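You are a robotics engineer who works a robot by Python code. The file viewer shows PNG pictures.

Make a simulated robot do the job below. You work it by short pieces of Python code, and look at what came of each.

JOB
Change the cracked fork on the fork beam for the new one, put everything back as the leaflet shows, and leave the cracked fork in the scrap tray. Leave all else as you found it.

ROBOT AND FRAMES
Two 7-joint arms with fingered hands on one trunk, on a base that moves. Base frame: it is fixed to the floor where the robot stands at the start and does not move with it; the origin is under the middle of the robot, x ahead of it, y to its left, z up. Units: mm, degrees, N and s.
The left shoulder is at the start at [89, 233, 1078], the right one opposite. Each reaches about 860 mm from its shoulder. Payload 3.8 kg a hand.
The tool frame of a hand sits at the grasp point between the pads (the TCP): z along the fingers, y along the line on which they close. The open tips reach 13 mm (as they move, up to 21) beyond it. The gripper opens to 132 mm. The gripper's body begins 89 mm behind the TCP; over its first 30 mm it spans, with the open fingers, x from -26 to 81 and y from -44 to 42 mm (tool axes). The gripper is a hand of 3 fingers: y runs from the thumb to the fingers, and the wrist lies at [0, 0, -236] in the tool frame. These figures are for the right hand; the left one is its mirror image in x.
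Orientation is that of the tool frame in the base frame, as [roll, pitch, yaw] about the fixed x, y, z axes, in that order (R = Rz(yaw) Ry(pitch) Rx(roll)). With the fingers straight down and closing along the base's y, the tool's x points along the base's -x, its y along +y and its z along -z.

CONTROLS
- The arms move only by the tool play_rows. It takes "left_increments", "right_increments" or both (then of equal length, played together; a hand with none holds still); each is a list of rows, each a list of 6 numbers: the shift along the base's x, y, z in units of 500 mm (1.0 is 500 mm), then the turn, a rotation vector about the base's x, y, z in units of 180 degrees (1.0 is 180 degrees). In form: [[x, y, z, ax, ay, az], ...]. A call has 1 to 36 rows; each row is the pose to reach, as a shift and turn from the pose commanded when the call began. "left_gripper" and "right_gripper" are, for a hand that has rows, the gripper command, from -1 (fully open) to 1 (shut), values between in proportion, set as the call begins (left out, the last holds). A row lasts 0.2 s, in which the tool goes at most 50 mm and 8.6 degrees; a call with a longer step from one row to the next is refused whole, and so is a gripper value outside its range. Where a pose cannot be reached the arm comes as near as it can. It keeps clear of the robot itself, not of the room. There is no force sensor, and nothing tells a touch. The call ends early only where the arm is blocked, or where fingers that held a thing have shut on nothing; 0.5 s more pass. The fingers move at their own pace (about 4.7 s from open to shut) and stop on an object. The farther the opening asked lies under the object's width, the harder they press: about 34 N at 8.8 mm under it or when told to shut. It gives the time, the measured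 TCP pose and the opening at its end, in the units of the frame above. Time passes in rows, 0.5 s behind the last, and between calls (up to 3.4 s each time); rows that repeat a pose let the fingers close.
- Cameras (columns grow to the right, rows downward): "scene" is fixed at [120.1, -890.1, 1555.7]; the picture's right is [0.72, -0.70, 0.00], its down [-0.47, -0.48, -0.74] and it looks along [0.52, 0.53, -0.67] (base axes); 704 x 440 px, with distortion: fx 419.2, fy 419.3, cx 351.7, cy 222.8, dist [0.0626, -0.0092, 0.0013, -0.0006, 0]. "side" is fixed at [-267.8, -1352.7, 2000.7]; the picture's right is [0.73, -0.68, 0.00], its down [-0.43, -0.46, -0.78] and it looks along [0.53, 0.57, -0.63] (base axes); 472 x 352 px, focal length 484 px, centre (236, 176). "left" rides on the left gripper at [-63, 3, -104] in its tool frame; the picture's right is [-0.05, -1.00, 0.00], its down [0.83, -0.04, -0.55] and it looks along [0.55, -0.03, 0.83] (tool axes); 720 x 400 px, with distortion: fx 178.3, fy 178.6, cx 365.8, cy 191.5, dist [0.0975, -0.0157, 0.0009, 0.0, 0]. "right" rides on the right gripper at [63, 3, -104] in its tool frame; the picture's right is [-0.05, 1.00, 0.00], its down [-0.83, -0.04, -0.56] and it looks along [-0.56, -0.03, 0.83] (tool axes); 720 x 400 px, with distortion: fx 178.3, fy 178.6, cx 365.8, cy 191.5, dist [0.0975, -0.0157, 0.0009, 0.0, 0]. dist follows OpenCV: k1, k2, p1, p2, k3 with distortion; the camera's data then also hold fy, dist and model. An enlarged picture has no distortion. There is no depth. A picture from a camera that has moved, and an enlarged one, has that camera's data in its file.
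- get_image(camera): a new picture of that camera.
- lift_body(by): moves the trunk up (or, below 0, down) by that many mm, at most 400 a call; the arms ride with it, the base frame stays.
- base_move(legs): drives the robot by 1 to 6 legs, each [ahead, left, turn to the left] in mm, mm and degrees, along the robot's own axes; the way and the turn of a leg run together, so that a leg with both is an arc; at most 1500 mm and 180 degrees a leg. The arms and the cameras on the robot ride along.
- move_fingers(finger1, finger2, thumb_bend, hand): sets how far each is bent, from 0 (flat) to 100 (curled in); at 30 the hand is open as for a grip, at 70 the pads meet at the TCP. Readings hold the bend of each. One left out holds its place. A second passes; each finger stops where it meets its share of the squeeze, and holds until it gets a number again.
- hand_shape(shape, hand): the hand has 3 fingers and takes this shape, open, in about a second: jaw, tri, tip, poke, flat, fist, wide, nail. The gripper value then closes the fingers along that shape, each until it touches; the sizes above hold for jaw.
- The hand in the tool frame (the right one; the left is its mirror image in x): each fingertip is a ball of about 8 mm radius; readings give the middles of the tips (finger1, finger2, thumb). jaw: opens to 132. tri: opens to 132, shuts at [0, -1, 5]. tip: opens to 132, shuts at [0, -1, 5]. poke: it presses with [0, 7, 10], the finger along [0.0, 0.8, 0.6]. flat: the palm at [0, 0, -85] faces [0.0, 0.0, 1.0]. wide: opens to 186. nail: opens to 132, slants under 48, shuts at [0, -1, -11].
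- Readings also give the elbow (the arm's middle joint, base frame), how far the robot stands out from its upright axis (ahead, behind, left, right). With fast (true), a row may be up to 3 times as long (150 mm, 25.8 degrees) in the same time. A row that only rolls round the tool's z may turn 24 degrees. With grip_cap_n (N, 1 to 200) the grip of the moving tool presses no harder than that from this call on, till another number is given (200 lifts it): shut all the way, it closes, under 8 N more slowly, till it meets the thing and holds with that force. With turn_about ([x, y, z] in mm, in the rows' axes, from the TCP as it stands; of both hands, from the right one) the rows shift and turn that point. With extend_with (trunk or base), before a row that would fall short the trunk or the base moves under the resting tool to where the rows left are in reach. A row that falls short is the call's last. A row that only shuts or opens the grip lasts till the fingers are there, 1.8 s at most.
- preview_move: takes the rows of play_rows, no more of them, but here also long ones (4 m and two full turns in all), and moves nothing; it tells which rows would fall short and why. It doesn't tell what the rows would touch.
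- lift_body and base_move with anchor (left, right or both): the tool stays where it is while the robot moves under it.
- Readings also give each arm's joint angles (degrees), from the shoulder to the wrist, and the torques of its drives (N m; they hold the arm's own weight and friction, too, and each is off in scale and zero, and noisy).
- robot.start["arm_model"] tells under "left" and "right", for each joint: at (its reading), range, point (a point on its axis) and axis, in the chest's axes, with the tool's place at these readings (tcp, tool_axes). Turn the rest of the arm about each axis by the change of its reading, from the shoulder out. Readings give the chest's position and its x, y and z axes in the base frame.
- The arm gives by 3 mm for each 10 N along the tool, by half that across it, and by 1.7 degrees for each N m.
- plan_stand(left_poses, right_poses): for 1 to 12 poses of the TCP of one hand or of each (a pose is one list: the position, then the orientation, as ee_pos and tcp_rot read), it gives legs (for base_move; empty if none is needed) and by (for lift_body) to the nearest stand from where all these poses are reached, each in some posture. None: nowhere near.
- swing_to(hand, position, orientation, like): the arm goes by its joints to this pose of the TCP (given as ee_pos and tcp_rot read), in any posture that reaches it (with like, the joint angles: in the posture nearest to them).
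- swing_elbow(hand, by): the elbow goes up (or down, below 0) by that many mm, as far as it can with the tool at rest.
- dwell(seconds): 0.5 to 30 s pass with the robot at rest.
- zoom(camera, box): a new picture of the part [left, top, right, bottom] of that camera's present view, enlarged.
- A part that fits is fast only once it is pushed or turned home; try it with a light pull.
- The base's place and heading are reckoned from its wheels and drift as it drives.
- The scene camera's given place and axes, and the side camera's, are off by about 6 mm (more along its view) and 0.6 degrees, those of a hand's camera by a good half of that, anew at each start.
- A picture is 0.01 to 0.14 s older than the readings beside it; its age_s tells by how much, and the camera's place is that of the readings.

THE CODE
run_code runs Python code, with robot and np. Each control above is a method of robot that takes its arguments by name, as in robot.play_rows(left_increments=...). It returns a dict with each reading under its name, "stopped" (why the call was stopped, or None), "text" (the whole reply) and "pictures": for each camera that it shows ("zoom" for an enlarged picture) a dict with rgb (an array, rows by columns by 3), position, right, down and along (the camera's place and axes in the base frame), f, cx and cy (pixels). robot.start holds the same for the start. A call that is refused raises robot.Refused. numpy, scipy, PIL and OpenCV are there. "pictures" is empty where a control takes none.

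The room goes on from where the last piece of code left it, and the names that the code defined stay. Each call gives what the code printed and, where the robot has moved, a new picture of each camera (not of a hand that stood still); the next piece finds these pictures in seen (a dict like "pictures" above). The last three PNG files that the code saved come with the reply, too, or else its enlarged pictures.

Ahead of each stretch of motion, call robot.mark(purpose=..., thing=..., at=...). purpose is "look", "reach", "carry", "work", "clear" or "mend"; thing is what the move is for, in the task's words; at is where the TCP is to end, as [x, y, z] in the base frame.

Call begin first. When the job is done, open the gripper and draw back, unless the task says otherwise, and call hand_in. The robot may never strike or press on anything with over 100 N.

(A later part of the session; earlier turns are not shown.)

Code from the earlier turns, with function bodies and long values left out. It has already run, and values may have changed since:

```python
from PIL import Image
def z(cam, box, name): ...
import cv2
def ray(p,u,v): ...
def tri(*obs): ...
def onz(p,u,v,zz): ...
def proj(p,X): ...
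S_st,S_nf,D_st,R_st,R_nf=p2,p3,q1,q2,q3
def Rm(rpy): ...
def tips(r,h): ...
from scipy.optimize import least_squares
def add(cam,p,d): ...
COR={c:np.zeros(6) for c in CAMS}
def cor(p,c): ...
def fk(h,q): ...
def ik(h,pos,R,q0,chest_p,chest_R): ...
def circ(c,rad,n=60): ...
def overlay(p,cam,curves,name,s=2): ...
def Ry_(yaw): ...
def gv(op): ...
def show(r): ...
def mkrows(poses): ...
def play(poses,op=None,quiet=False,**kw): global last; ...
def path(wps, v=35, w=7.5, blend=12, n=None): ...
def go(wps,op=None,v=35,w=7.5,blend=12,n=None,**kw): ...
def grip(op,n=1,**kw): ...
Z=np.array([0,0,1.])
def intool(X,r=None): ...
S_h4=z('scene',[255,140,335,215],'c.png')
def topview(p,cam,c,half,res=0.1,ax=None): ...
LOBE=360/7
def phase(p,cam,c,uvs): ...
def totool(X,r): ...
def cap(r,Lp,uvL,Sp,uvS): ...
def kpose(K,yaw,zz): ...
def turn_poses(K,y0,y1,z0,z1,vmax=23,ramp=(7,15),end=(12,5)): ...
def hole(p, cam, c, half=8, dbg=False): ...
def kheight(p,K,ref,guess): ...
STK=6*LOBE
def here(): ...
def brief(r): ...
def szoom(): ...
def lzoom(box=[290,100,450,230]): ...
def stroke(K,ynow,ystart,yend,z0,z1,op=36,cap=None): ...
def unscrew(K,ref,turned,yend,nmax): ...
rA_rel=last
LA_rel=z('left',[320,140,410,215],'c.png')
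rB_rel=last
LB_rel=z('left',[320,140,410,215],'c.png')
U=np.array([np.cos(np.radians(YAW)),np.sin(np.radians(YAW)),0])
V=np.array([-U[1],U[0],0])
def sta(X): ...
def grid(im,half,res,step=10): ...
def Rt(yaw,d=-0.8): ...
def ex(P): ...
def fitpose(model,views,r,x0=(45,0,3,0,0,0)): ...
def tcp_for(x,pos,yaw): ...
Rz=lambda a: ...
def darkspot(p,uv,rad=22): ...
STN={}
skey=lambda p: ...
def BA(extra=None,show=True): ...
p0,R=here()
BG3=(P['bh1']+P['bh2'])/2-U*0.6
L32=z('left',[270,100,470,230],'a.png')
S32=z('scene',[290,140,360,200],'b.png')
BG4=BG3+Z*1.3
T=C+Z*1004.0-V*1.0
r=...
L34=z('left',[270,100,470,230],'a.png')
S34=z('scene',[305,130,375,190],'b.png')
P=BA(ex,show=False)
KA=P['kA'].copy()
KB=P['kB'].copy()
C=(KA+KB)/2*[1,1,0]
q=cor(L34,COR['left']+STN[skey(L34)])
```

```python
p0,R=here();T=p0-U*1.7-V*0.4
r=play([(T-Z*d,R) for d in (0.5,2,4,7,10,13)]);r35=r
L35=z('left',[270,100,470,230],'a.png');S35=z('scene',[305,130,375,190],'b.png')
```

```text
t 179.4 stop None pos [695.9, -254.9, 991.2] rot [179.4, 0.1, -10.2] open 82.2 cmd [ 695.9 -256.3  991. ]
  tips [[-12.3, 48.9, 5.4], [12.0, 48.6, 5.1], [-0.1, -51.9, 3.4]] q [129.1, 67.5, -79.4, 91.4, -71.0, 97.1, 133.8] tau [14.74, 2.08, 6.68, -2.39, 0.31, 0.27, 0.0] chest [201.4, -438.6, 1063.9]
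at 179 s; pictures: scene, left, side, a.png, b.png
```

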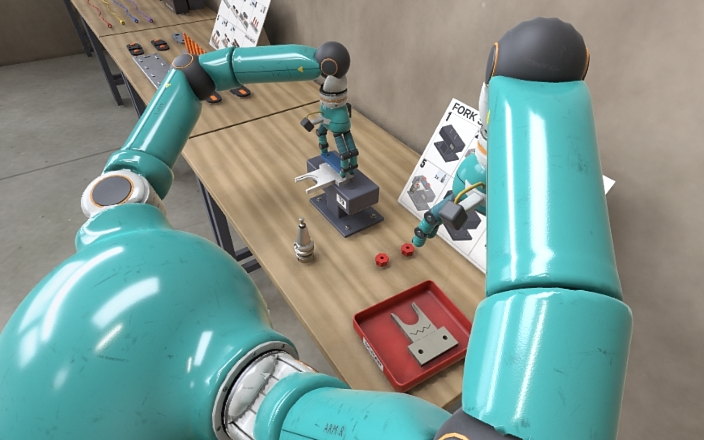

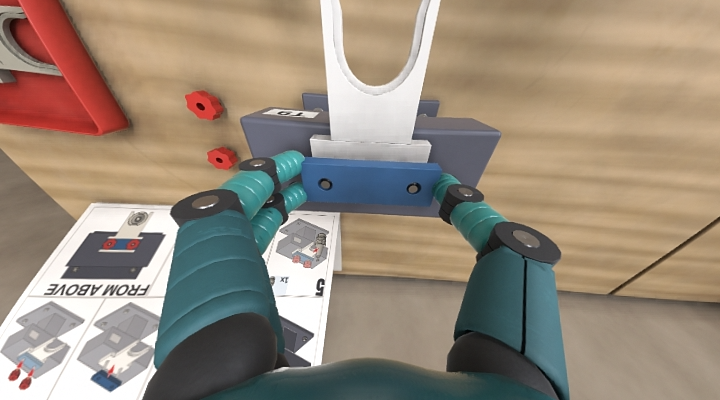

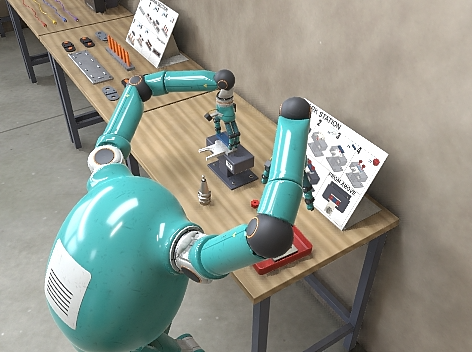

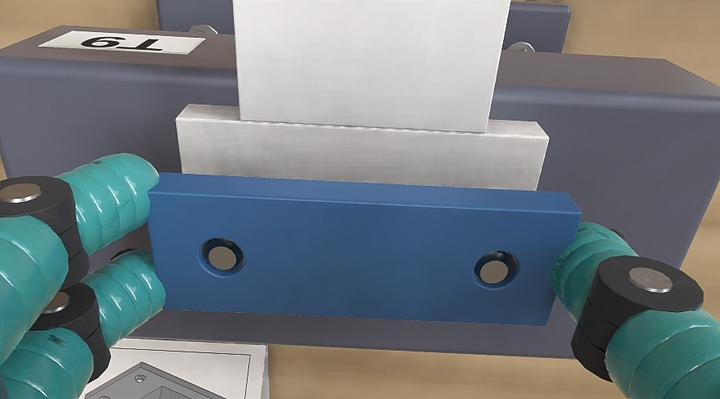

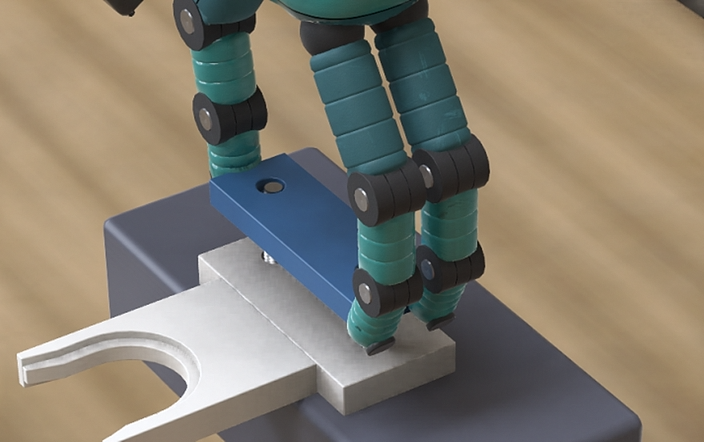

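```python
p0,R=here()
r=play([(p0+U*0.7-Z*d,R) for d in (4,10,15,18,19.3)]);r36=r
L36=z('left',[270,100,470,230],'a.png');S36=z('scene',[305,140,365,190],'b.png')
print([proj(cor(S36,'scene'),P[n]).round(1) for n in('barFA','barFB')],rA_rel['left_ee_pos'],rB_rel['left_ee_pos'],P['tA'],P['tB'])
```

```text
t 180.7 stop None pos [697.3, -256.6, 972.7] rot [179.4, 0.1, -10.2] open 82.1 cmd [ 696.6 -256.4  971.7]
  tips [[-12.3, 48.9, 5.4], [12.0, 48.6, 5.1], [-0.1, -51.9, 3.4]] q [127.8, 67.5, -80.8, 92.5, -71.8, 94.6, 134.0] tau [13.83, 2.54, 6.8, -2.06, 0.05, -0.12, 0.02] chest [199.3, -438.2, 1064.5]
[array([232.6, 181.5]), array([408. , 336.8])] [720.7, -480.3, 841.1] [651.4, -458.9, 843.9] [ 719.74080986 -480.70941293  840.8432101 ] [ 650.58930438 -460.21530576  841.05974535]
at 181 s; pictures: scene, left, side, a.png, b.png
```

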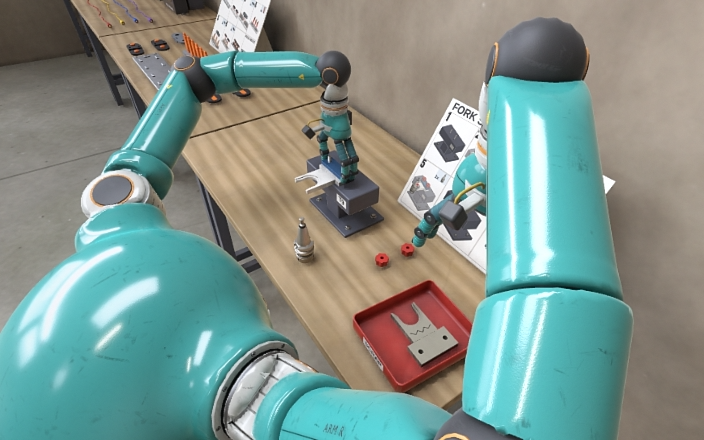

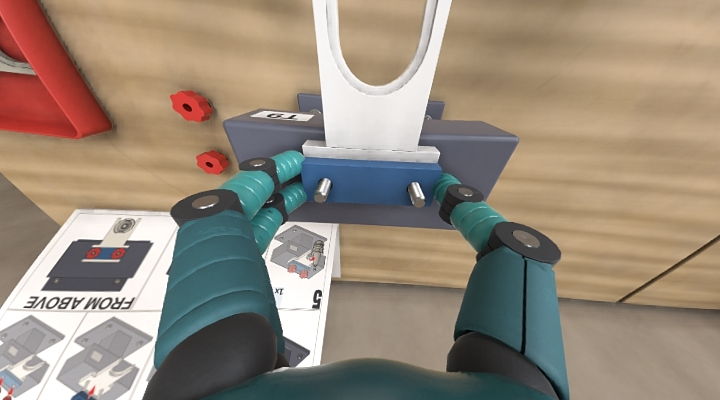

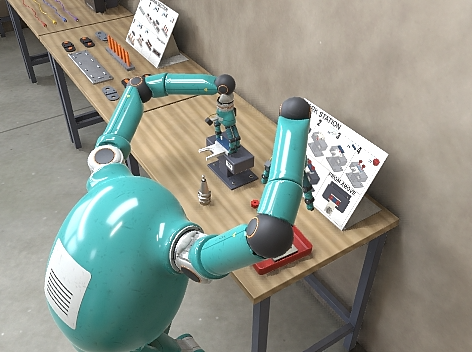

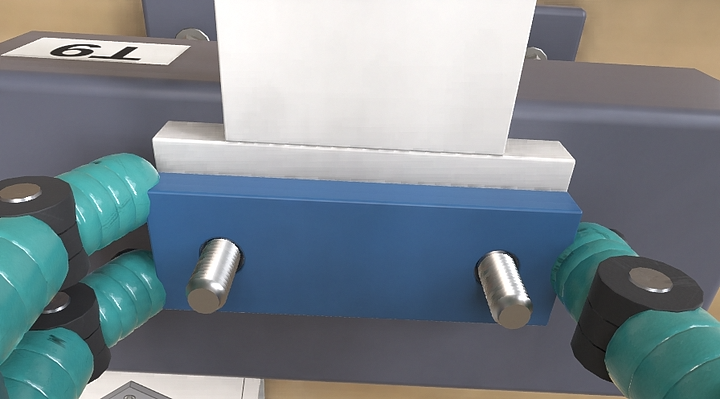

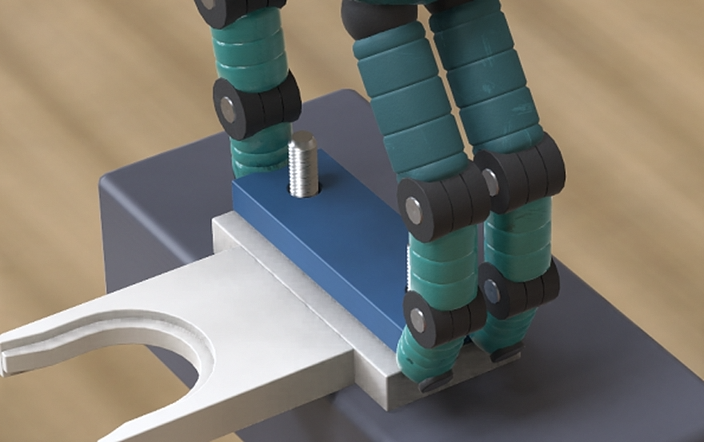

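```python
pa=phase(LA_rel,'left',P['tA'],[(241,225),(274,311),(377,348),(475,308),(499,218)]);pb=phase(LB_rel,'left',P['tB'],[(246,216),(284,300),(386,332),(478,290),(496,199)])
def gyaw(ph,near): 
    y=ph+LOBE/2-90;return y+round((near-y)/LOBE)*LOBE
yA,yB=gyaw(pa[0],360),gyaw(pb[0],360);print(pa,pb,yA,yB)
p0,R=here()
robot.mark(purpose='clear',thing='blue clamp bar on the fork',at=list(p0+Z*40))
r=play([here()]+[(p0+Z*d,R) for d in (6,22,40)],op=100)
GA=np.array([*P['tA'][:2],840.5])
robot.mark(purpose='reach',thing='left red knob on the bench',at=list(GA))
pp=path([(p0+[3,-25,52],352),([716,-440,1005],yA),(GA+Z*80,yA),(GA+Z*6,yA)],v=36,blend=10)+[(GA+Z*d,Ry_(yA)) for d in (2,0)]
r=play(pp,op=42,grip_cap_n=25);r37=r
L37=z('left',[320,140,410,215],'a.png');S37=z('scene',[375,225,435,275],'b.png');print(r['left_elbow'])
```

```text
(np.float64(7.8297024047191774), np.float64(0.975346214220876)) (np.float64(10.224645883005662), np.float64(0.9925333879776667)) 354.97255954757634 357.36750302586285
t 182.7 stop None pos [694.5, -255.2, 1012.4] rot [179.4, 0.1, -10.2] open 101.0 cmd [ 696.6 -256.4 1011.7]
  tips [[-11.3, 58.5, 5.8], [12.3, 57.5, 5.5], [0.8, -58.9, 3.8]] q [131.2, 67.0, -79.2, 89.2, -69.8, 99.3, 133.0] tau [13.71, 1.58, 6.13, -2.11, 0.16, 0.02, 0.04] chest [199.1, -438.3, 1064.5]
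t 186.0 stop None pos [718.4, -478.8, 842.6] rot [-179.7, 0.1, -5.0] open 41.8 cmd [ 719.7 -480.7  840.5]
  tips [[-12.4, 27.7, 4.5], [12.2, 29.6, 5.5], [0.7, -29.9, 3.2]] q [123.5, 29.1, -87.3, 68.4, -78.6, 82.7, 150.0] tau [17.13, 4.56, 6.01, -1.39, 0.1, -0.06, 0.07] chest [199.1, -438.2, 1065.0]
[566.9, -222.4, 1110.7]
at 186 s; pictures: scene, left, side, a.png, b.png
```

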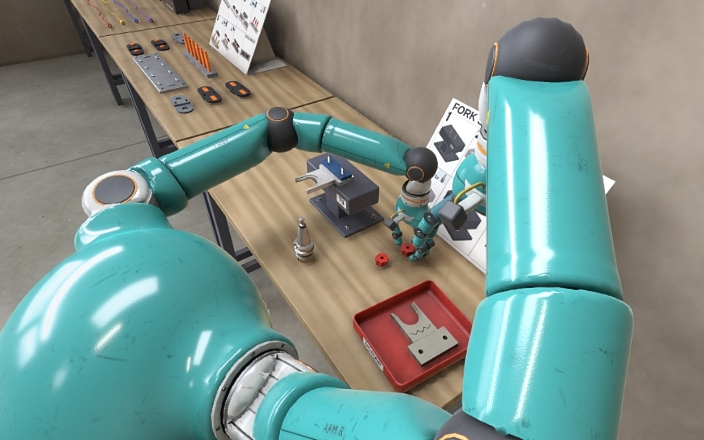

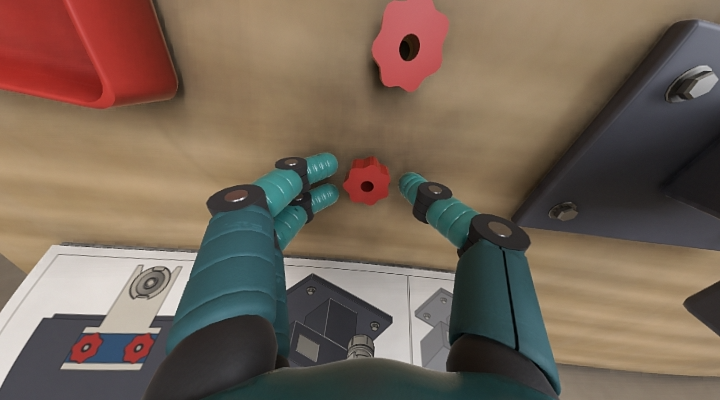

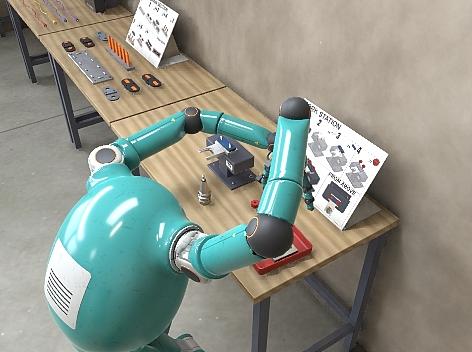

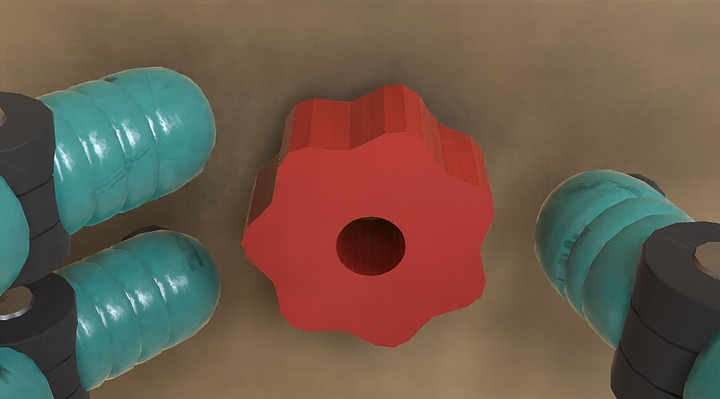

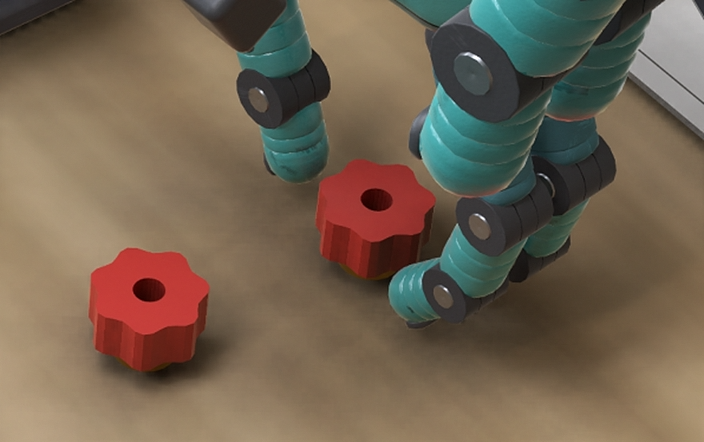

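```python
r=play([(GA+[0.5,-0.3,0],Ry_(yA))]*7,op=0);r38=r
L38=z('left',[320,140,410,215],'c.png')
T=np.array([KA[0],KA[1],1016.5])
robot.mark(purpose='carry',thing='left red knob onto its stud',at=[KA[0],KA[1],1000])
if 20<r['left_opening']<32:
    r=go([(GA+Z*80,yA),([716,-440,1025],360),(T+Z*22,372),(T,372)],v=34,blend=8);r39=r
L39=z('left',[290,100,450,230],'a.png');S39=z('scene',[300,125,360,180],'b.png');L39k=lzoom([320,140,410,215])
```

```text
t 188.5 stop None pos [718.1, -479.0, 842.6] rot [-179.8, 0.2, -5.0] open 23.6 cmd [ 720.2 -481.   840.5]
  tips [[-12.3, 18.7, 4.9], [11.7, 19.0, 5.5], [0.6, -20.3, 3.2]] q [123.5, 29.1, -87.3, 68.4, -78.6, 82.7, 150.0] tau [17.45, 4.59, 6.26, -1.52, 0.11, -0.02, 0.03] chest [199.2, -438.2, 1065.0]
t 191.7 stop None pos [700.4, -225.5, 1018.5] rot [-179.7, 0.1, 11.9] open 23.6 cmd [ 703.  -225.6 1016.5]
  tips [[-12.3, 18.7, 4.9], [11.7, 19.0, 5.5], [0.6, -20.3, 3.2]] q [132.9, 69.7, -82.2, 87.8, -69.6, 99.9, 150.7] tau [13.84, 1.73, 6.42, -2.24, 0.07, -0.06, 0.05] chest [199.4, -438.3, 1064.7]
at 192 s; pictures: scene, left, side, c.png, a.png, b.png
```

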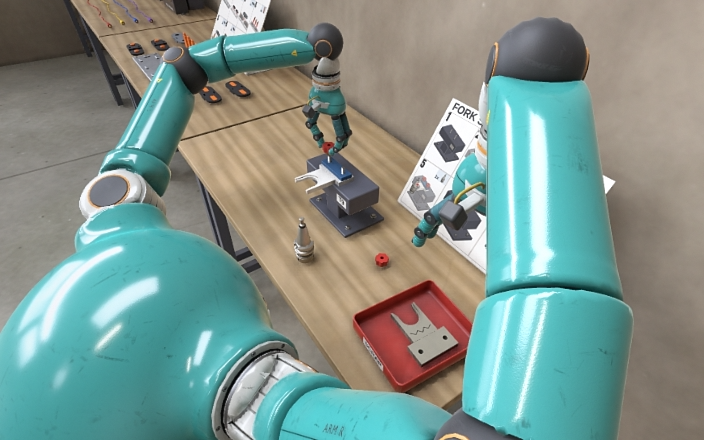

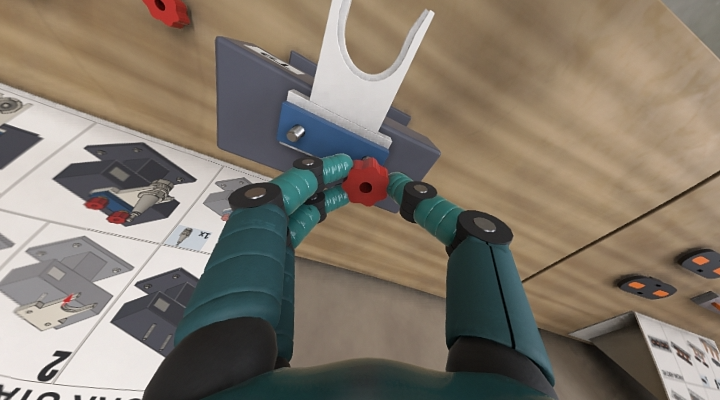

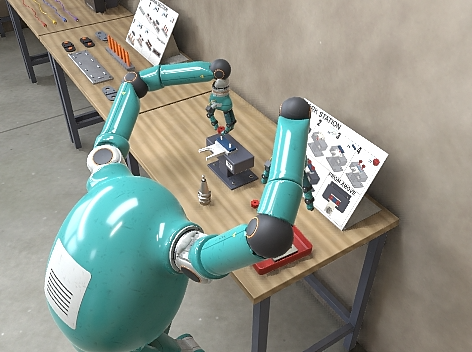

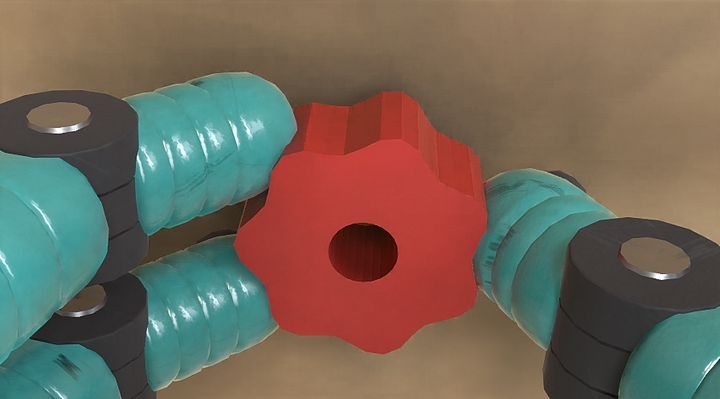

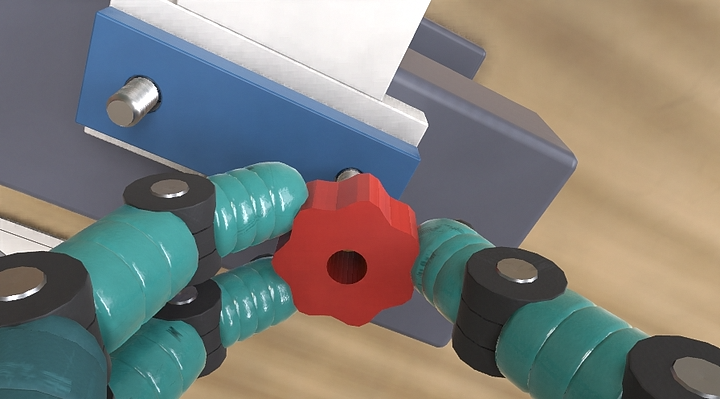

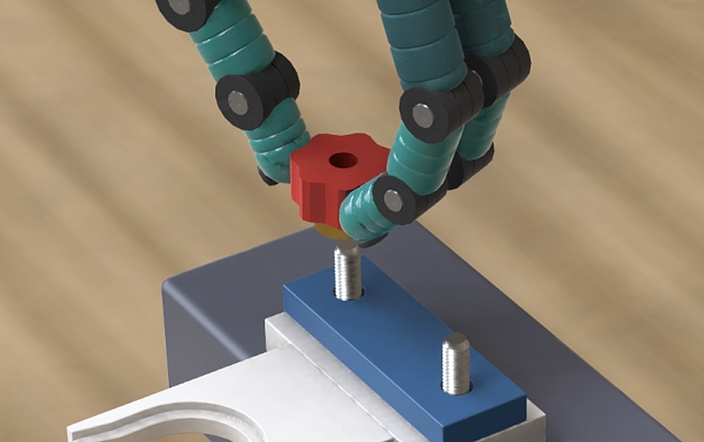

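```python
add('left',L39,dict(k1=(347,267),sB=(120,113),mFA=(428,124),zFA=(420,160),zFB=(94,8),zRB=(76,122)))
add('scene',S39,dict(k1=(343,160),sB=(455.5,340),mFA=(265,318),zFA=(283,285),zFB=(449,432),zRB=(526,395)))
P=BA(ex,show=False);KA=P['kA'].copy();KB=P['kB'].copy();C=(KA+KB)/2*[1,1,0]
print(STN[skey(L39)].round(2),[(n,sta(P[n])) for n in('sA','sB','k1','zFA','zFB','zRB','mFA')],P['k1']-P['sA'])
cs=[circ(P['k1']-Z*d,rr) for d,rr in [(0,4.3),(0,16),(14,16),(22.5,9)]]+[circ(P['sA'],3)]
overlay(S39,'scene',cs,'a.png');overlay(L39k,COR['left']+STN[skey(L39)],cs,'b.png')
```

```text
[-0.72 -0.35 -0.55  0.07 -0.07 -0.07] [('sA', array([ -0. ,  30.2, 989.2])), ('sB', array([  0.1, -30.2, 989.3])), ('k1', array([  -1.7,   28. , 1020.9])), ('zFA', array([-14.6,  44.5, 972.4])), ('zFB', array([-13.8, -46.3, 970.3])), ('zRB', array([ 15.6, -44.7, 971.5])), ('mFA', array([-22.1,  43.9, 963.3]))] [-2.00456132 -1.81417374 31.72291973]
at 192 s; pictures: a.png, b.png
```

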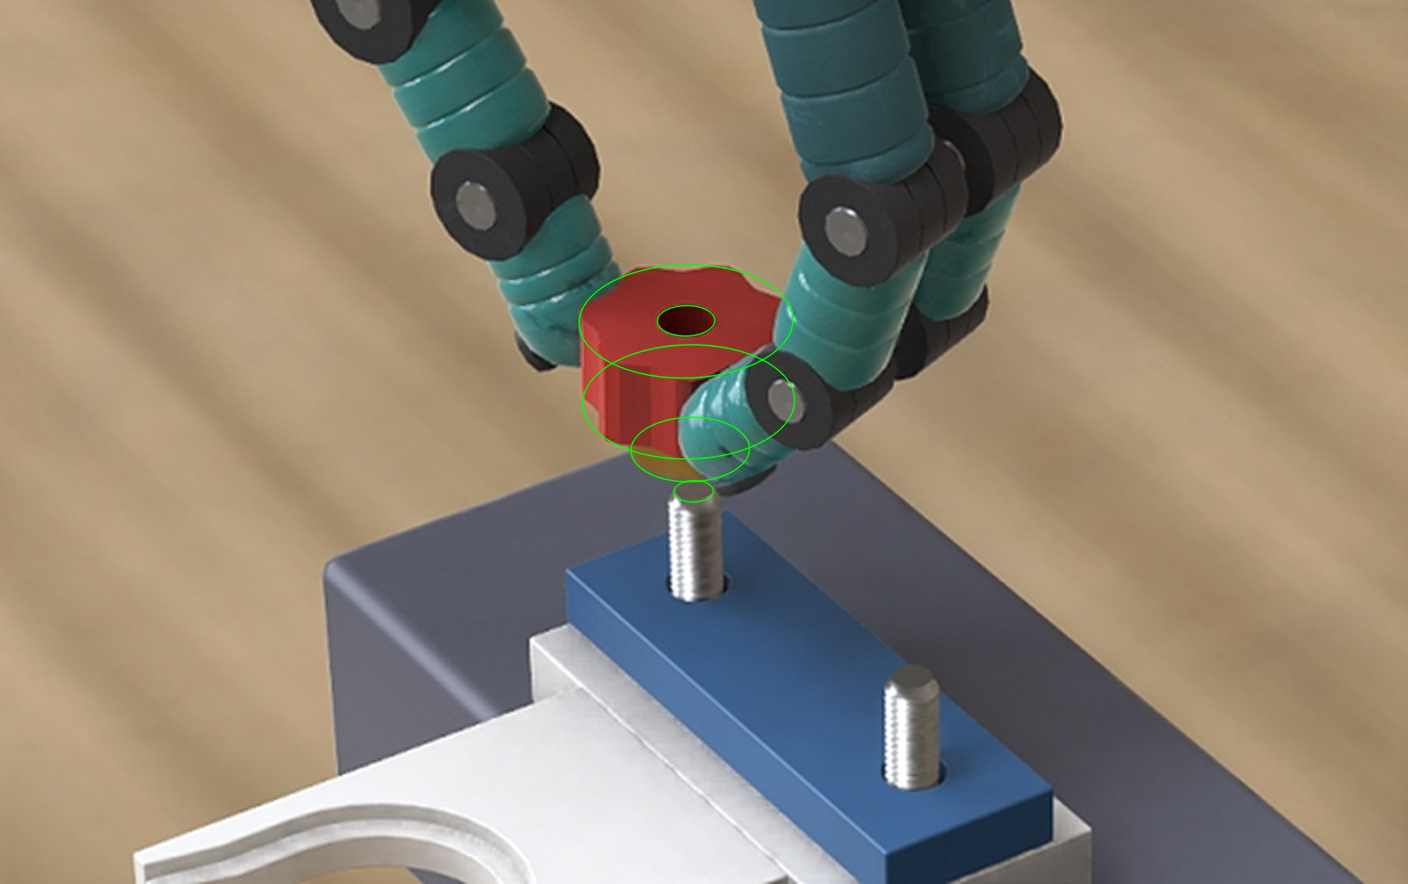

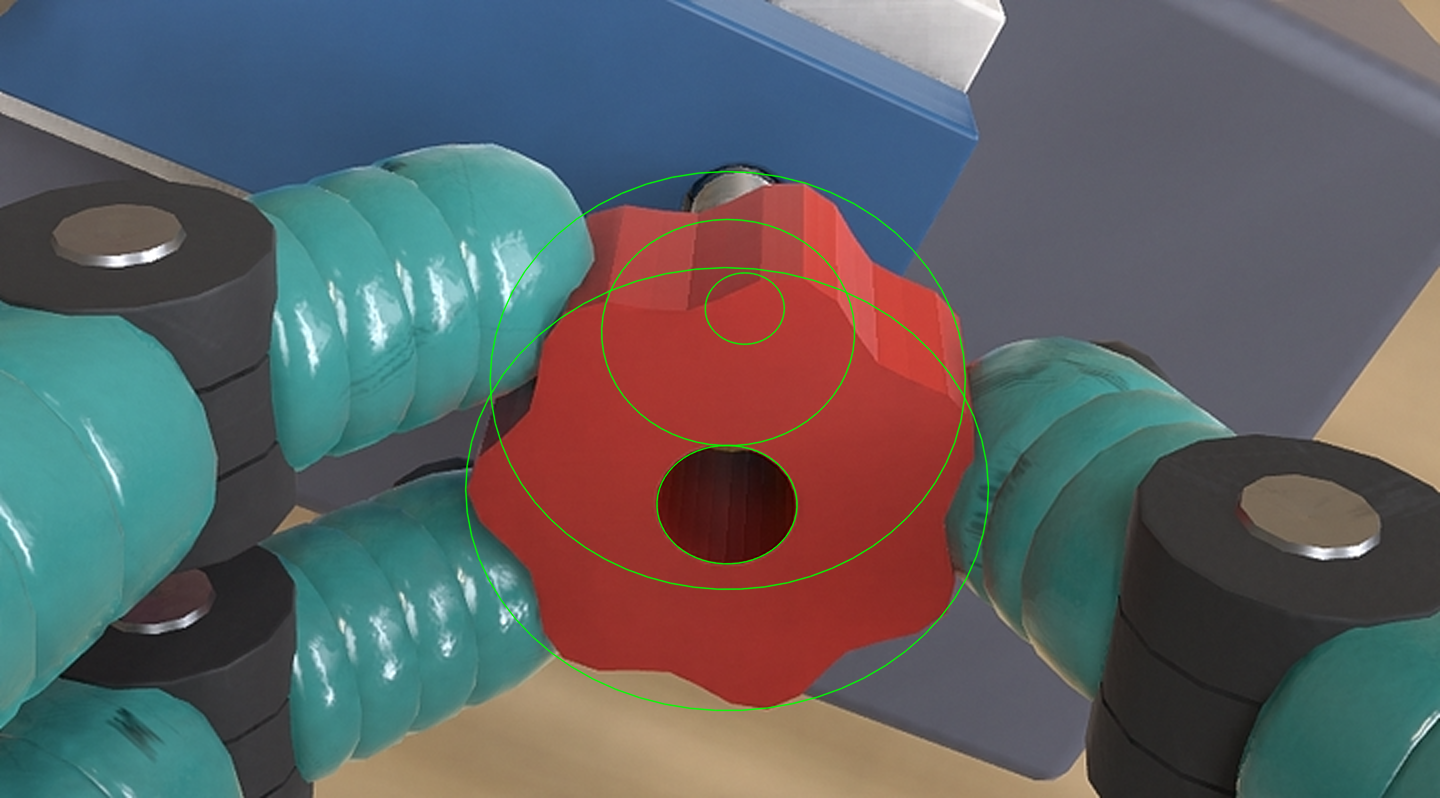

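```python
def track(p0,p1,uv,guess,h=18,s=16):
    a=p0['rgb'].astype('f4').mean(2);b=p1['rgb'].astype('f4').mean(2)
    t=cv2.getRectSubPix(a,(2*h+1,2*h+1),(float(uv[0]),float(uv[1])));w=cv2.getRectSubPix(b,(2*(h+s)+1,2*(h+s)+1),(float(guess[0]),float(guess[1])))
    m=cv2.matchTemplate(w,t,cv2.TM_CCOEFF_NORMED);m4=cv2.resize(m,None,fx=8,fy=8,interpolation=cv2.INTER_CUBIC);_,v,_,l=cv2.minMaxLoc(m4)
    return np.array(guess)+(np.array(l)+0.5)/8-0.5-s,v
def relocate(Lref,Lnew,marks):
    q0=cor(Lref,COR['left']+STN[skey(Lref)]);obs=[]
    for n in marks:
        uv=proj(q0,P[n]);g=proj(cor(Lnew,'left'),P[n])
        if min(uv.min(),g.min())<18: continue
        w,v=track(Lref,Lnew,uv,g)
        if v>0.75: obs.append((n,w))
    f=lambda x:np.r_[np.concatenate([proj(cor(Lnew,COR['left']+x),P[n])-w for n,w in obs])/0.5,x/[.55,.55,.55,.12,.12,.12]]
    s=least_squares(f,np.zeros(6));STN[skey(Lnew)]=s.x;print('  reloc',[n for n,_ in obs],s.x.round(2),round(s.cost,1));return cor(Lnew,COR['left']+s.x)
def knob_now(Lref,marks,guess,sbox):
    L=z('left',[290,100,450,230],'a.png');S=z('scene',sbox,'b.png');q=relocate(Lref,L,marks)
    a=proj(cor(L,'left'),hole(L,'left',guess)[0]);b=proj(cor(S,'scene'),hole(S,'scene',guess)[0])
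    o=[ray(q,*a),ray(cor(S,'scene'),*b)];A=sum(np.eye(3)-np.outer(d,d) for _,d in o);X=np.linalg.solve(A,sum((np.eye(3)-np.outer(d,d))@p for p,d in o))
    print('  px',a.round(1),b.round(1),'miss',tri((q,*a),(cor(S,'scene'),*b))[1]);return X
p0,R=here();T=p0+[1.8,1.6,-7]
r=play([(T+Z*3,R),(T,R),(T,R)]);r40=r
X=knob_now(L39,['sB','mFA','zFA','zRB'],P['sA']+Z*24.7,[300,125,360,180]);print((X-P['sA']).round(2))
```

```text
t 192.4 stop None pos [703.8, -226.2, 1009.3] rot [-179.8, 0.0, 12.0] open 23.6 cmd [ 704.8 -224.  1009.5]
  tips [[-12.3, 18.7, 4.9], [11.7, 19.0, 5.5], [0.6, -20.3, 3.2]] q [132.0, 69.5, -82.4, 87.7, -70.2, 99.0, 150.5] tau [13.76, 1.47, 6.39, -1.92, 0.06, -0.08, 0.05] chest [199.2, -438.2, 1064.7]
  reloc ['sB', 'mFA', 'zFA', 'zRB'] [-1.4   0.37  0.35 -0.01 -0.15 -0.04] 6.2
  px [347.5 267.1] [352.5 180.3] miss [0.0, 0.0]
[ 2.04 -1.33 22.87]
at 192 s; pictures: scene, left, side, a.png, b.png
```

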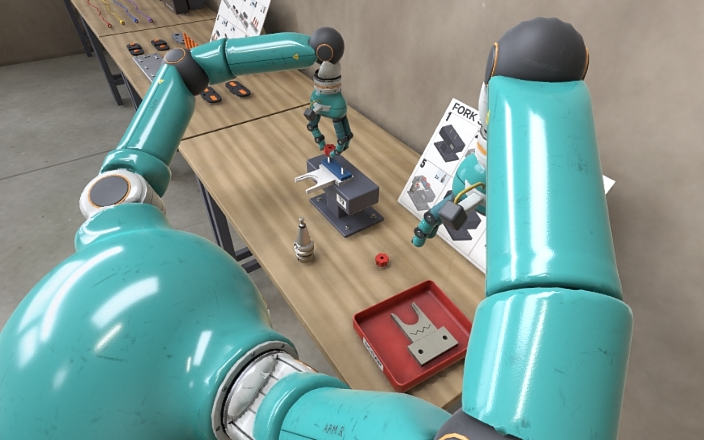

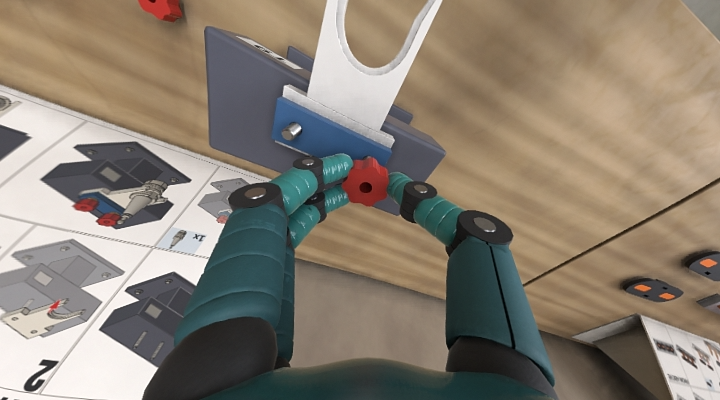

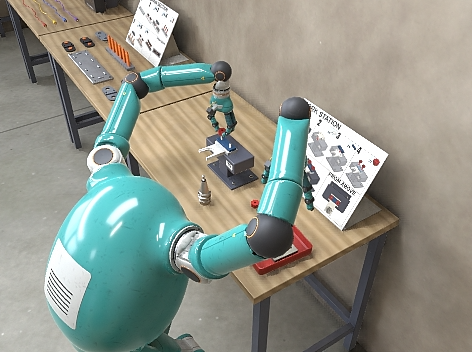

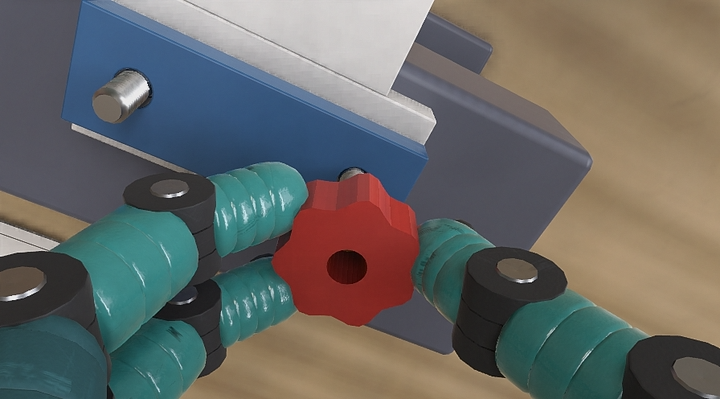

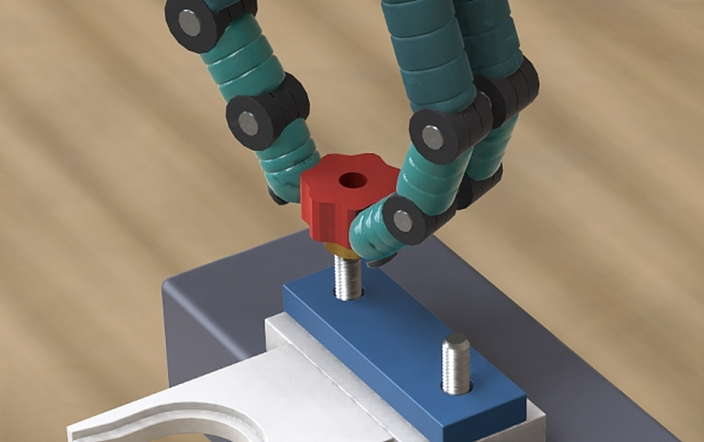

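```python
p0,R=here();d=np.array([-1.9,1.3,0])
r=play([(p0+d*0.7,R),(p0+d-Z*0.7,R),(p0+d-Z*2,R),(p0+d-Z*3.2,R)]);r41=r
X=knob_now(L39,['sB','mFA','zFA','zRB'],P['sA']+Z*21,[300,125,360,180]);print((X-P['sA']).round(2))
```

```text
t 193.6 stop None pos [705.0, -222.7, 1009.5] rot [-179.9, 0.1, 11.8] open 23.6 cmd [ 702.9 -222.7 1006.3]
  tips [[-12.3, 18.7, 4.9], [11.7, 19.0, 5.5], [0.6, -20.3, 3.2]] q [131.7, 69.9, -82.3, 87.8, -70.2, 98.9, 150.1] tau [12.53, 1.68, 5.52, -2.24, -0.03, -0.01, 0.01] chest [199.0, -438.3, 1064.7]
  reloc ['sB', 'mFA', 'zFA', 'zRB'] [-1.05 -0.61  0.12  0.12 -0.2  -0.03] 6.8
  px [338.7 266.3] [351.9 180.3] miss [0.1, 0.1]
[ 2.41 -0.48 22.24]
at 194 s; pictures: scene, side, a.png, b.png
```

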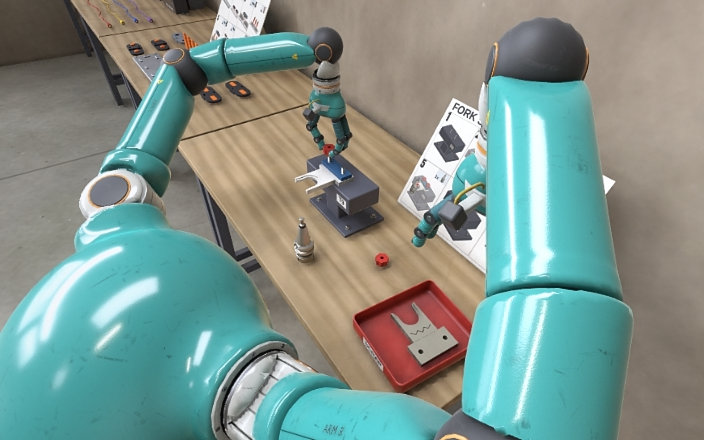

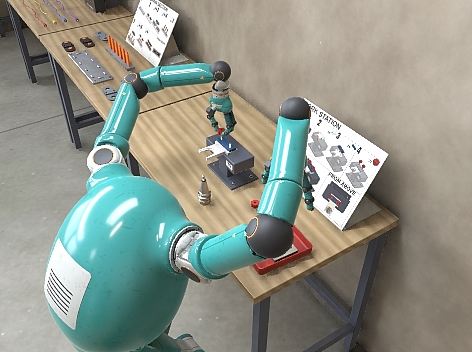

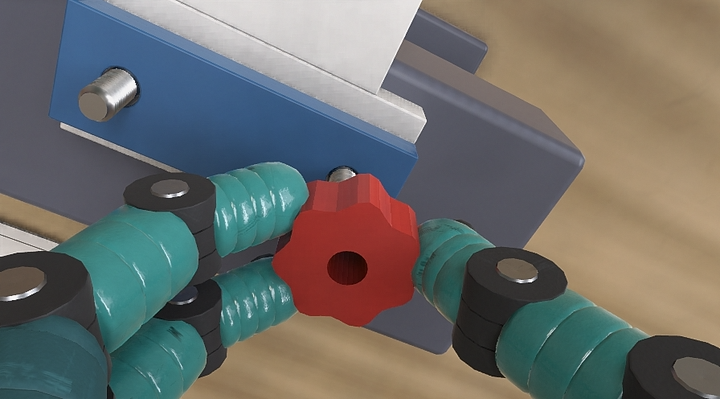

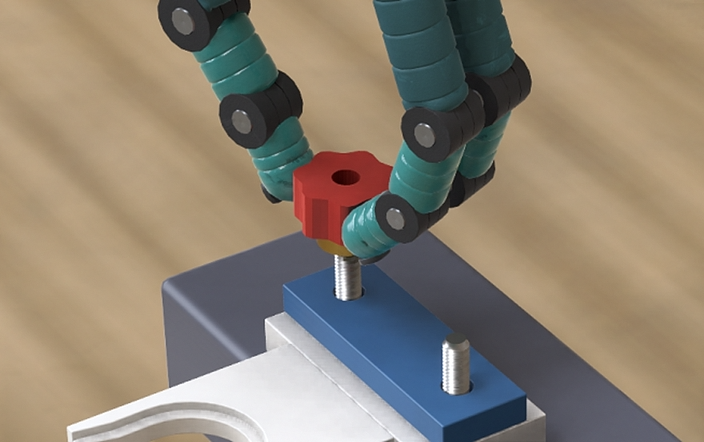

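```python
def bore(p,uv,rad,area):
    g=cv2.GaussianBlur(p['rgb'][...,0].astype('f4'),(0,0),0.7);u,v=map(int,uv);w=g[v-rad:v+rad,u-rad:u+rad]
    c=p['rgb'][v-rad:v+rad,u-rad:u+rad].astype(float);red=(c[...,0]>1.6*c[...,1])&(c[...,0]>90)
    bg=np.median(w[red]);m=((w<bg*0.76)|(c[...,0]<1.35*c[...,1])).astype('u1');m=cv2.morphologyEx(m,cv2.MORPH_CLOSE,np.ones((3,3)))
    best=None
    for cn in cv2.findContours(m,cv2.RETR_LIST,cv2.CHAIN_APPROX_NONE)[0]:
        A=cv2.contourArea(cn)
        if 0.55*area<A<1.6*area:
            (x,y),ax,_=cv2.fitEllipse(cn);dd=np.hypot(x-rad,y-rad)
            if best is None or dd<best[0]: best=(dd,np.array([u-rad+x+0.5,v-rad+y+0.5]),A)
    return best[1]
def knob_now(Lref,marks,guess,sbox):
    L=z('left',[290,100,450,230],'a.png');S=z('scene',sbox,'b.png');q=relocate(Lref,L,marks)
    a=bore(L,(349,263),45,1100);b=bore(S,proj(cor(S,'scene'),guess),32,320)
    o=[ray(q,*a),ray(cor(S,'scene'),*b)];A=sum(np.eye(3)-np.outer(d,d) for _,d in o);X=np.linalg.solve(A,sum((np.eye(3)-np.outer(d,d))@p for p,d in o))
    print('  px',a.round(1),b.round(1),'miss',tri((q,*a),(cor(S,'scene'),*b))[1],'cam',q['position'].round(1));return X
print(cor(L39,COR['left']+STN[skey(L39)])['position'].round(1),(P['k1']-P['sA']).round(1))
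X=knob_now(L39,['sB','mFA','zFA','zRB'],P['sA']+Z*22,[300,125,360,180]);print((X-P['sA']).round(2))
```

```text
[ 640.3 -243.1 1119.9] [-2.  -1.8 31.7]
  reloc ['sB', 'mFA', 'zFA', 'zRB'] [-1.05 -0.61  0.12  0.12 -0.2  -0.03] 6.8
  px [347.6 268. ] [345.6 177.4] miss [0.1, 0.1] cam [ 643.5 -239.7 1111.6]
[ 1.8   1.43 22.78]
at 194 s; pictures: a.png, b.png
```

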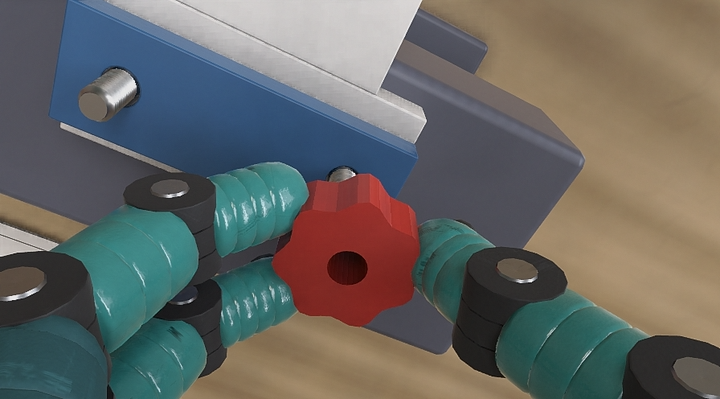

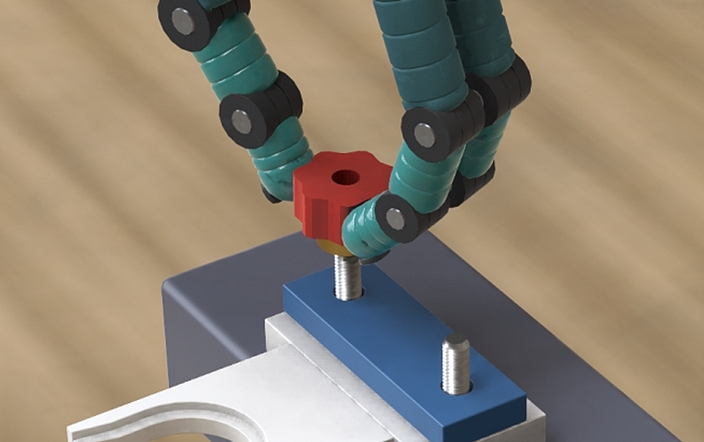

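```python
p0,R=here();d=np.array([-1.6,-1.3,0])
r=play([(p0+d*0.5+Z*1,R),(p0+d+Z*1,R),(p0+d,R)]);r42=r
X=knob_now(L39,['sB','mFA','zFA','zRB'],P['sA']+Z*21,[300,125,360,180]);print((X-P['sA']).round(2))
```

```text
t 194.6 stop None pos [702.4, -223.7, 1007.3] rot [-179.8, 0.1, 11.8] open 23.7 cmd [ 701.3 -224.  1006.3]
  tips [[-12.3, 18.7, 4.9], [11.7, 19.0, 5.5], [0.6, -20.3, 3.2]] q [131.8, 70.0, -82.3, 88.5, -70.2, 98.8, 150.7] tau [12.76, 1.34, 5.74, -1.88, 0.09, 0.06, 0.07] chest [199.2, -438.3, 1064.6]
  reloc ['sB', 'mFA', 'zFA', 'zRB'] [-0.71  0.98  0.65 -0.12 -0.14 -0.  ] 5.1
  px [347.8 267.9] [343.9 183.6] miss [0.1, 0.1] cam [ 641.2 -241.5 1110.9]
[-0.28 -0.02 22.12]
at 195 s; pictures: scene, side, a.png, b.png
```

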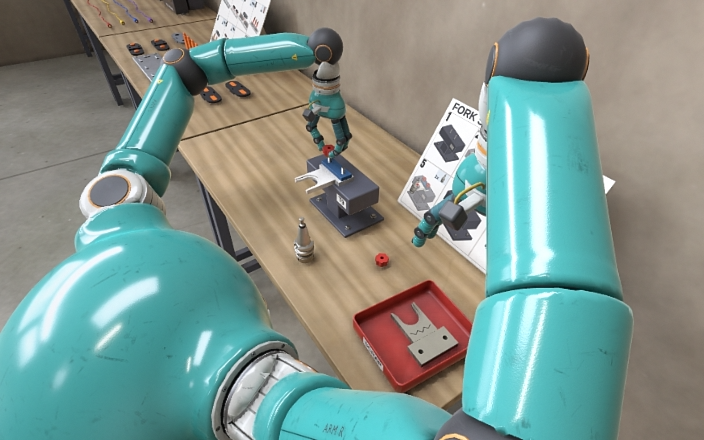

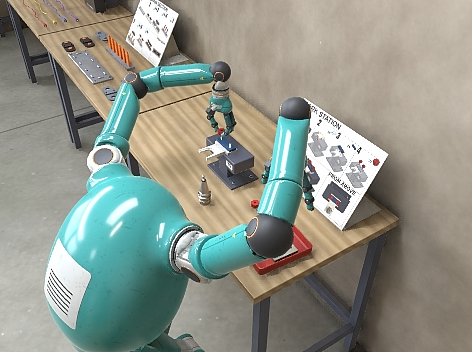

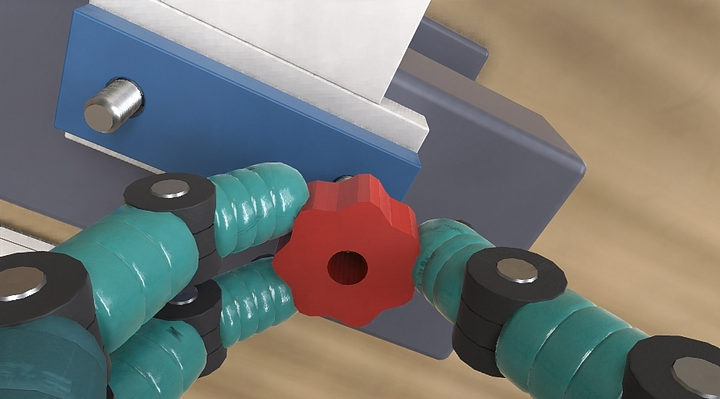

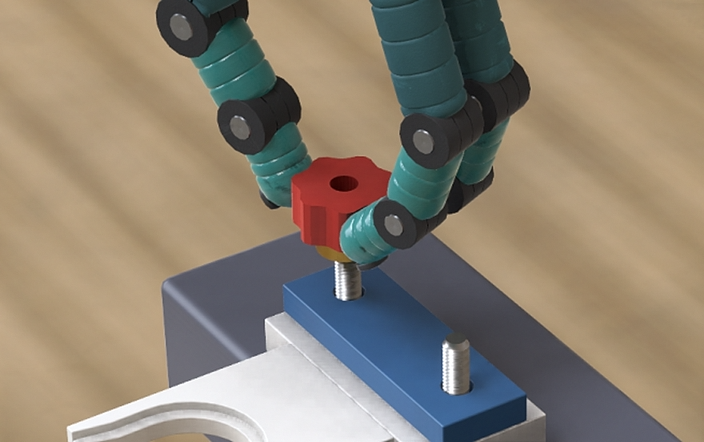

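```python
p0,R=here()
r=play([(p0+[0.3,0,-d],R) for d in (1.5,3.5,6)]);r43=r
X=knob_now(L39,['sB','mFA','zFA','zRB'],P['sA']+Z*17,[300,125,360,180]);print((X-P['sA']).round(2))
if X[2]-P['sA'][2]<18.5:
    r=play([(p0+[0.6,0,-d],R) for d in (8,10,11.3)]);r44=r
    X=knob_now(L39,['sB','mFA','zFA','zRB'],P['sA']+Z*11,[300,125,360,180]);print((X-P['sA']).round(2))
```

```text
t 195.6 stop None pos [700.5, -225.1, 1000.1] rot [-179.8, 0.2, 11.9] open 23.7 cmd [ 701.6 -224.  1000.3]
  tips [[-12.3, 18.7, 4.9], [11.7, 19.0, 5.5], [0.6, -20.3, 3.2]] q [131.0, 70.1, -82.4, 89.3, -70.5, 98.0, 151.1] tau [13.36, 2.1, 6.05, -1.78, 0.08, 0.1, 0.06] chest [199.3, -438.3, 1064.7]
  reloc ['sB', 'mFA', 'zFA', 'zRB'] [ 0.13  0.96 -0.63 -0.05 -0.1   0.03] 6.9
  px [347.7 267.6] [344.2 206.9] miss [0.3, 0.3] cam [ 641.  -242.2 1103.5]
[-0.67 -0.51 14.45]
t 196.3 stop None pos [701.3, -224.3, 997.4] rot [-179.9, 0.1, 11.8] open 23.7 cmd [ 701.9 -224.   995. ]
  tips [[-12.3, 18.7, 4.9], [11.7, 19.0, 5.5], [0.6, -20.3, 3.2]] q [130.6, 70.3, -82.4, 89.7, -70.7, 97.4, 151.0] tau [12.39, 2.79, 5.63, -2.21, -0.04, 0.41, -0.01] chest [199.5, -438.4, 1064.7]
  reloc ['sB', 'mFA', 'zFA', 'zRB'] [-0.31  0.22  0.09 -0.   -0.19  0.15] 9.9
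  px [348.3 268.2] [346.  216.5] miss [0.3, 0.3] cam [ 641.6 -241.7 1100. ]
[ 0.23 -0.2  10.54]
at 196 s; pictures: scene, left, side, a.png, b.png
```

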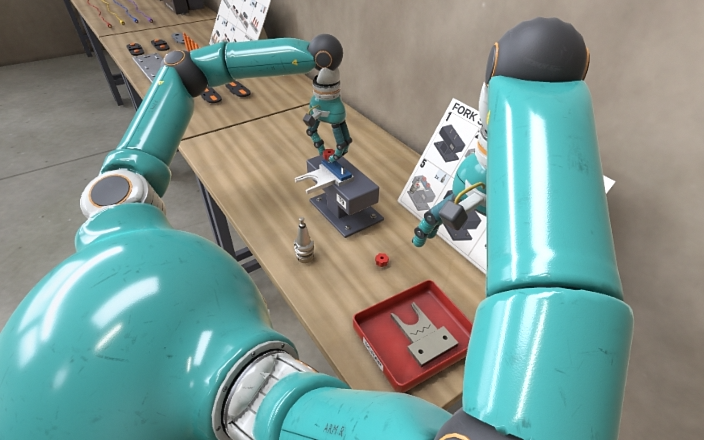

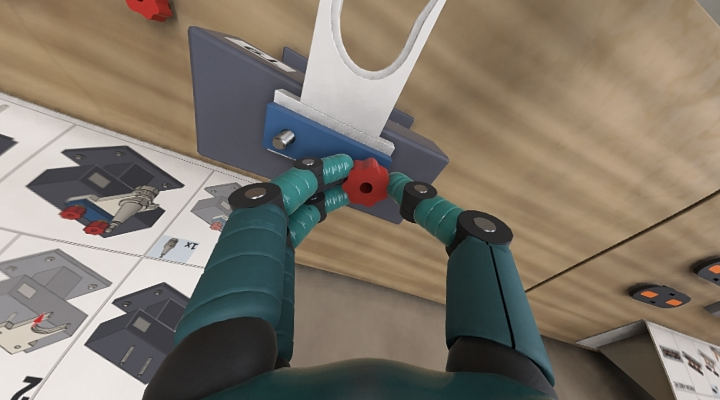

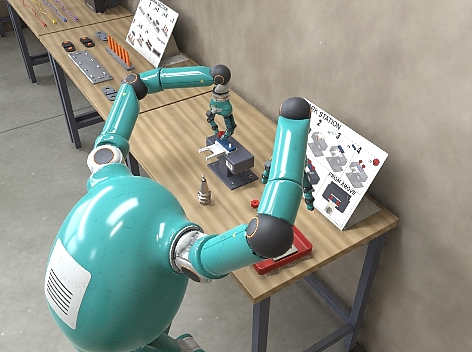

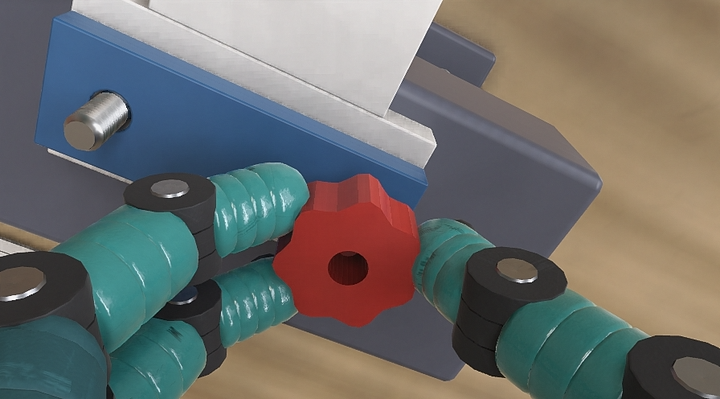

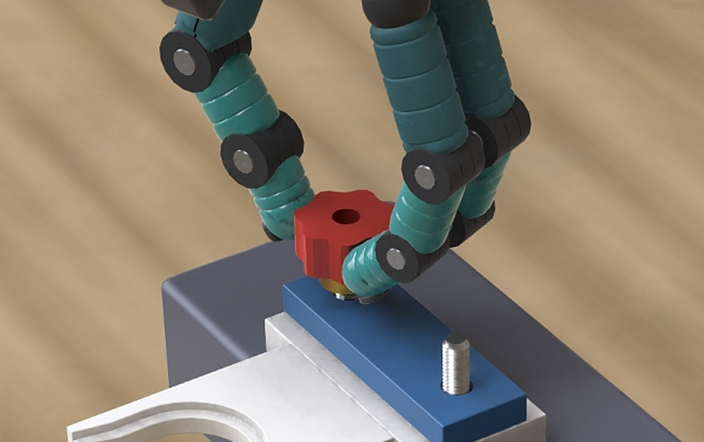

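```python
def kh(p,ref,guess):
    q=cor(p,'scene');b=bore(p,proj(q,[ref[0],ref[1],guess]),30,320*(p['f']/3440)**2);o,d=ray(q,*b)
    t=((ref-o)[:2]@d[:2])/(d[:2]@d[:2]);Y=o+t*d;n=d[:2]/np.linalg.norm(d[:2]);e=(Y-ref)
    return round(float(e[2]),2),round(float(n[0]*e[1]-n[1]*e[0]),2)
def mkref(K):
    q=cor(S_st,'scene');return onz(q,*bore(S_st,proj(q,K),30,320*(S_st['f']/3440)**2),K[2])
refA,refB=mkref(KA),mkref(KB);print(refA-KA,refB-KB,kh(szoom(),refA,1000),kh(S_h4,refA,995),kh(S_h4,refB,995))
ECC=np.array([0.7,1.4,0]);OFF=np.zeros(3)
robot.mark(purpose='work',thing='screw the left red knob down',at=[KA[0],KA[1],994])
r=play(turn_poses(KA,372,372-STK,995.2,994.4),op=0,grip_cap_n=200)
S=szoom();print(kh(S,refA,999));z('left',[290,100,450,230],'a.png');Image.fromarray(S['rgb']).save('b.png')
```

```text
[-0.12665827 -0.15576848  0.        ] [-0.35363026 -0.25841236  0.        ] (5.05, -0.05) (-0.07, -0.1) (0.02, -0.01)
t 199.9 stop None pos [701.3, -225.5, 995.7] rot [179.9, -0.1, 63.0] open 24.0 cmd [ 701.4 -225.5  994.4]
  tips [[-12.3, 18.7, 4.9], [12.3, 17.4, 3.9], [0.6, -20.3, 3.2]] q [118.8, 68.0, -64.7, 89.8, -77.8, 105.2, -155.2] tau [13.48, 2.64, 6.2, -1.39, 0.21, 0.02, -0.03] chest [200.1, -437.4, 1065.0]
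(3.92, -0.04)
at 200 s; pictures: scene, left, side, a.png, b.png
```

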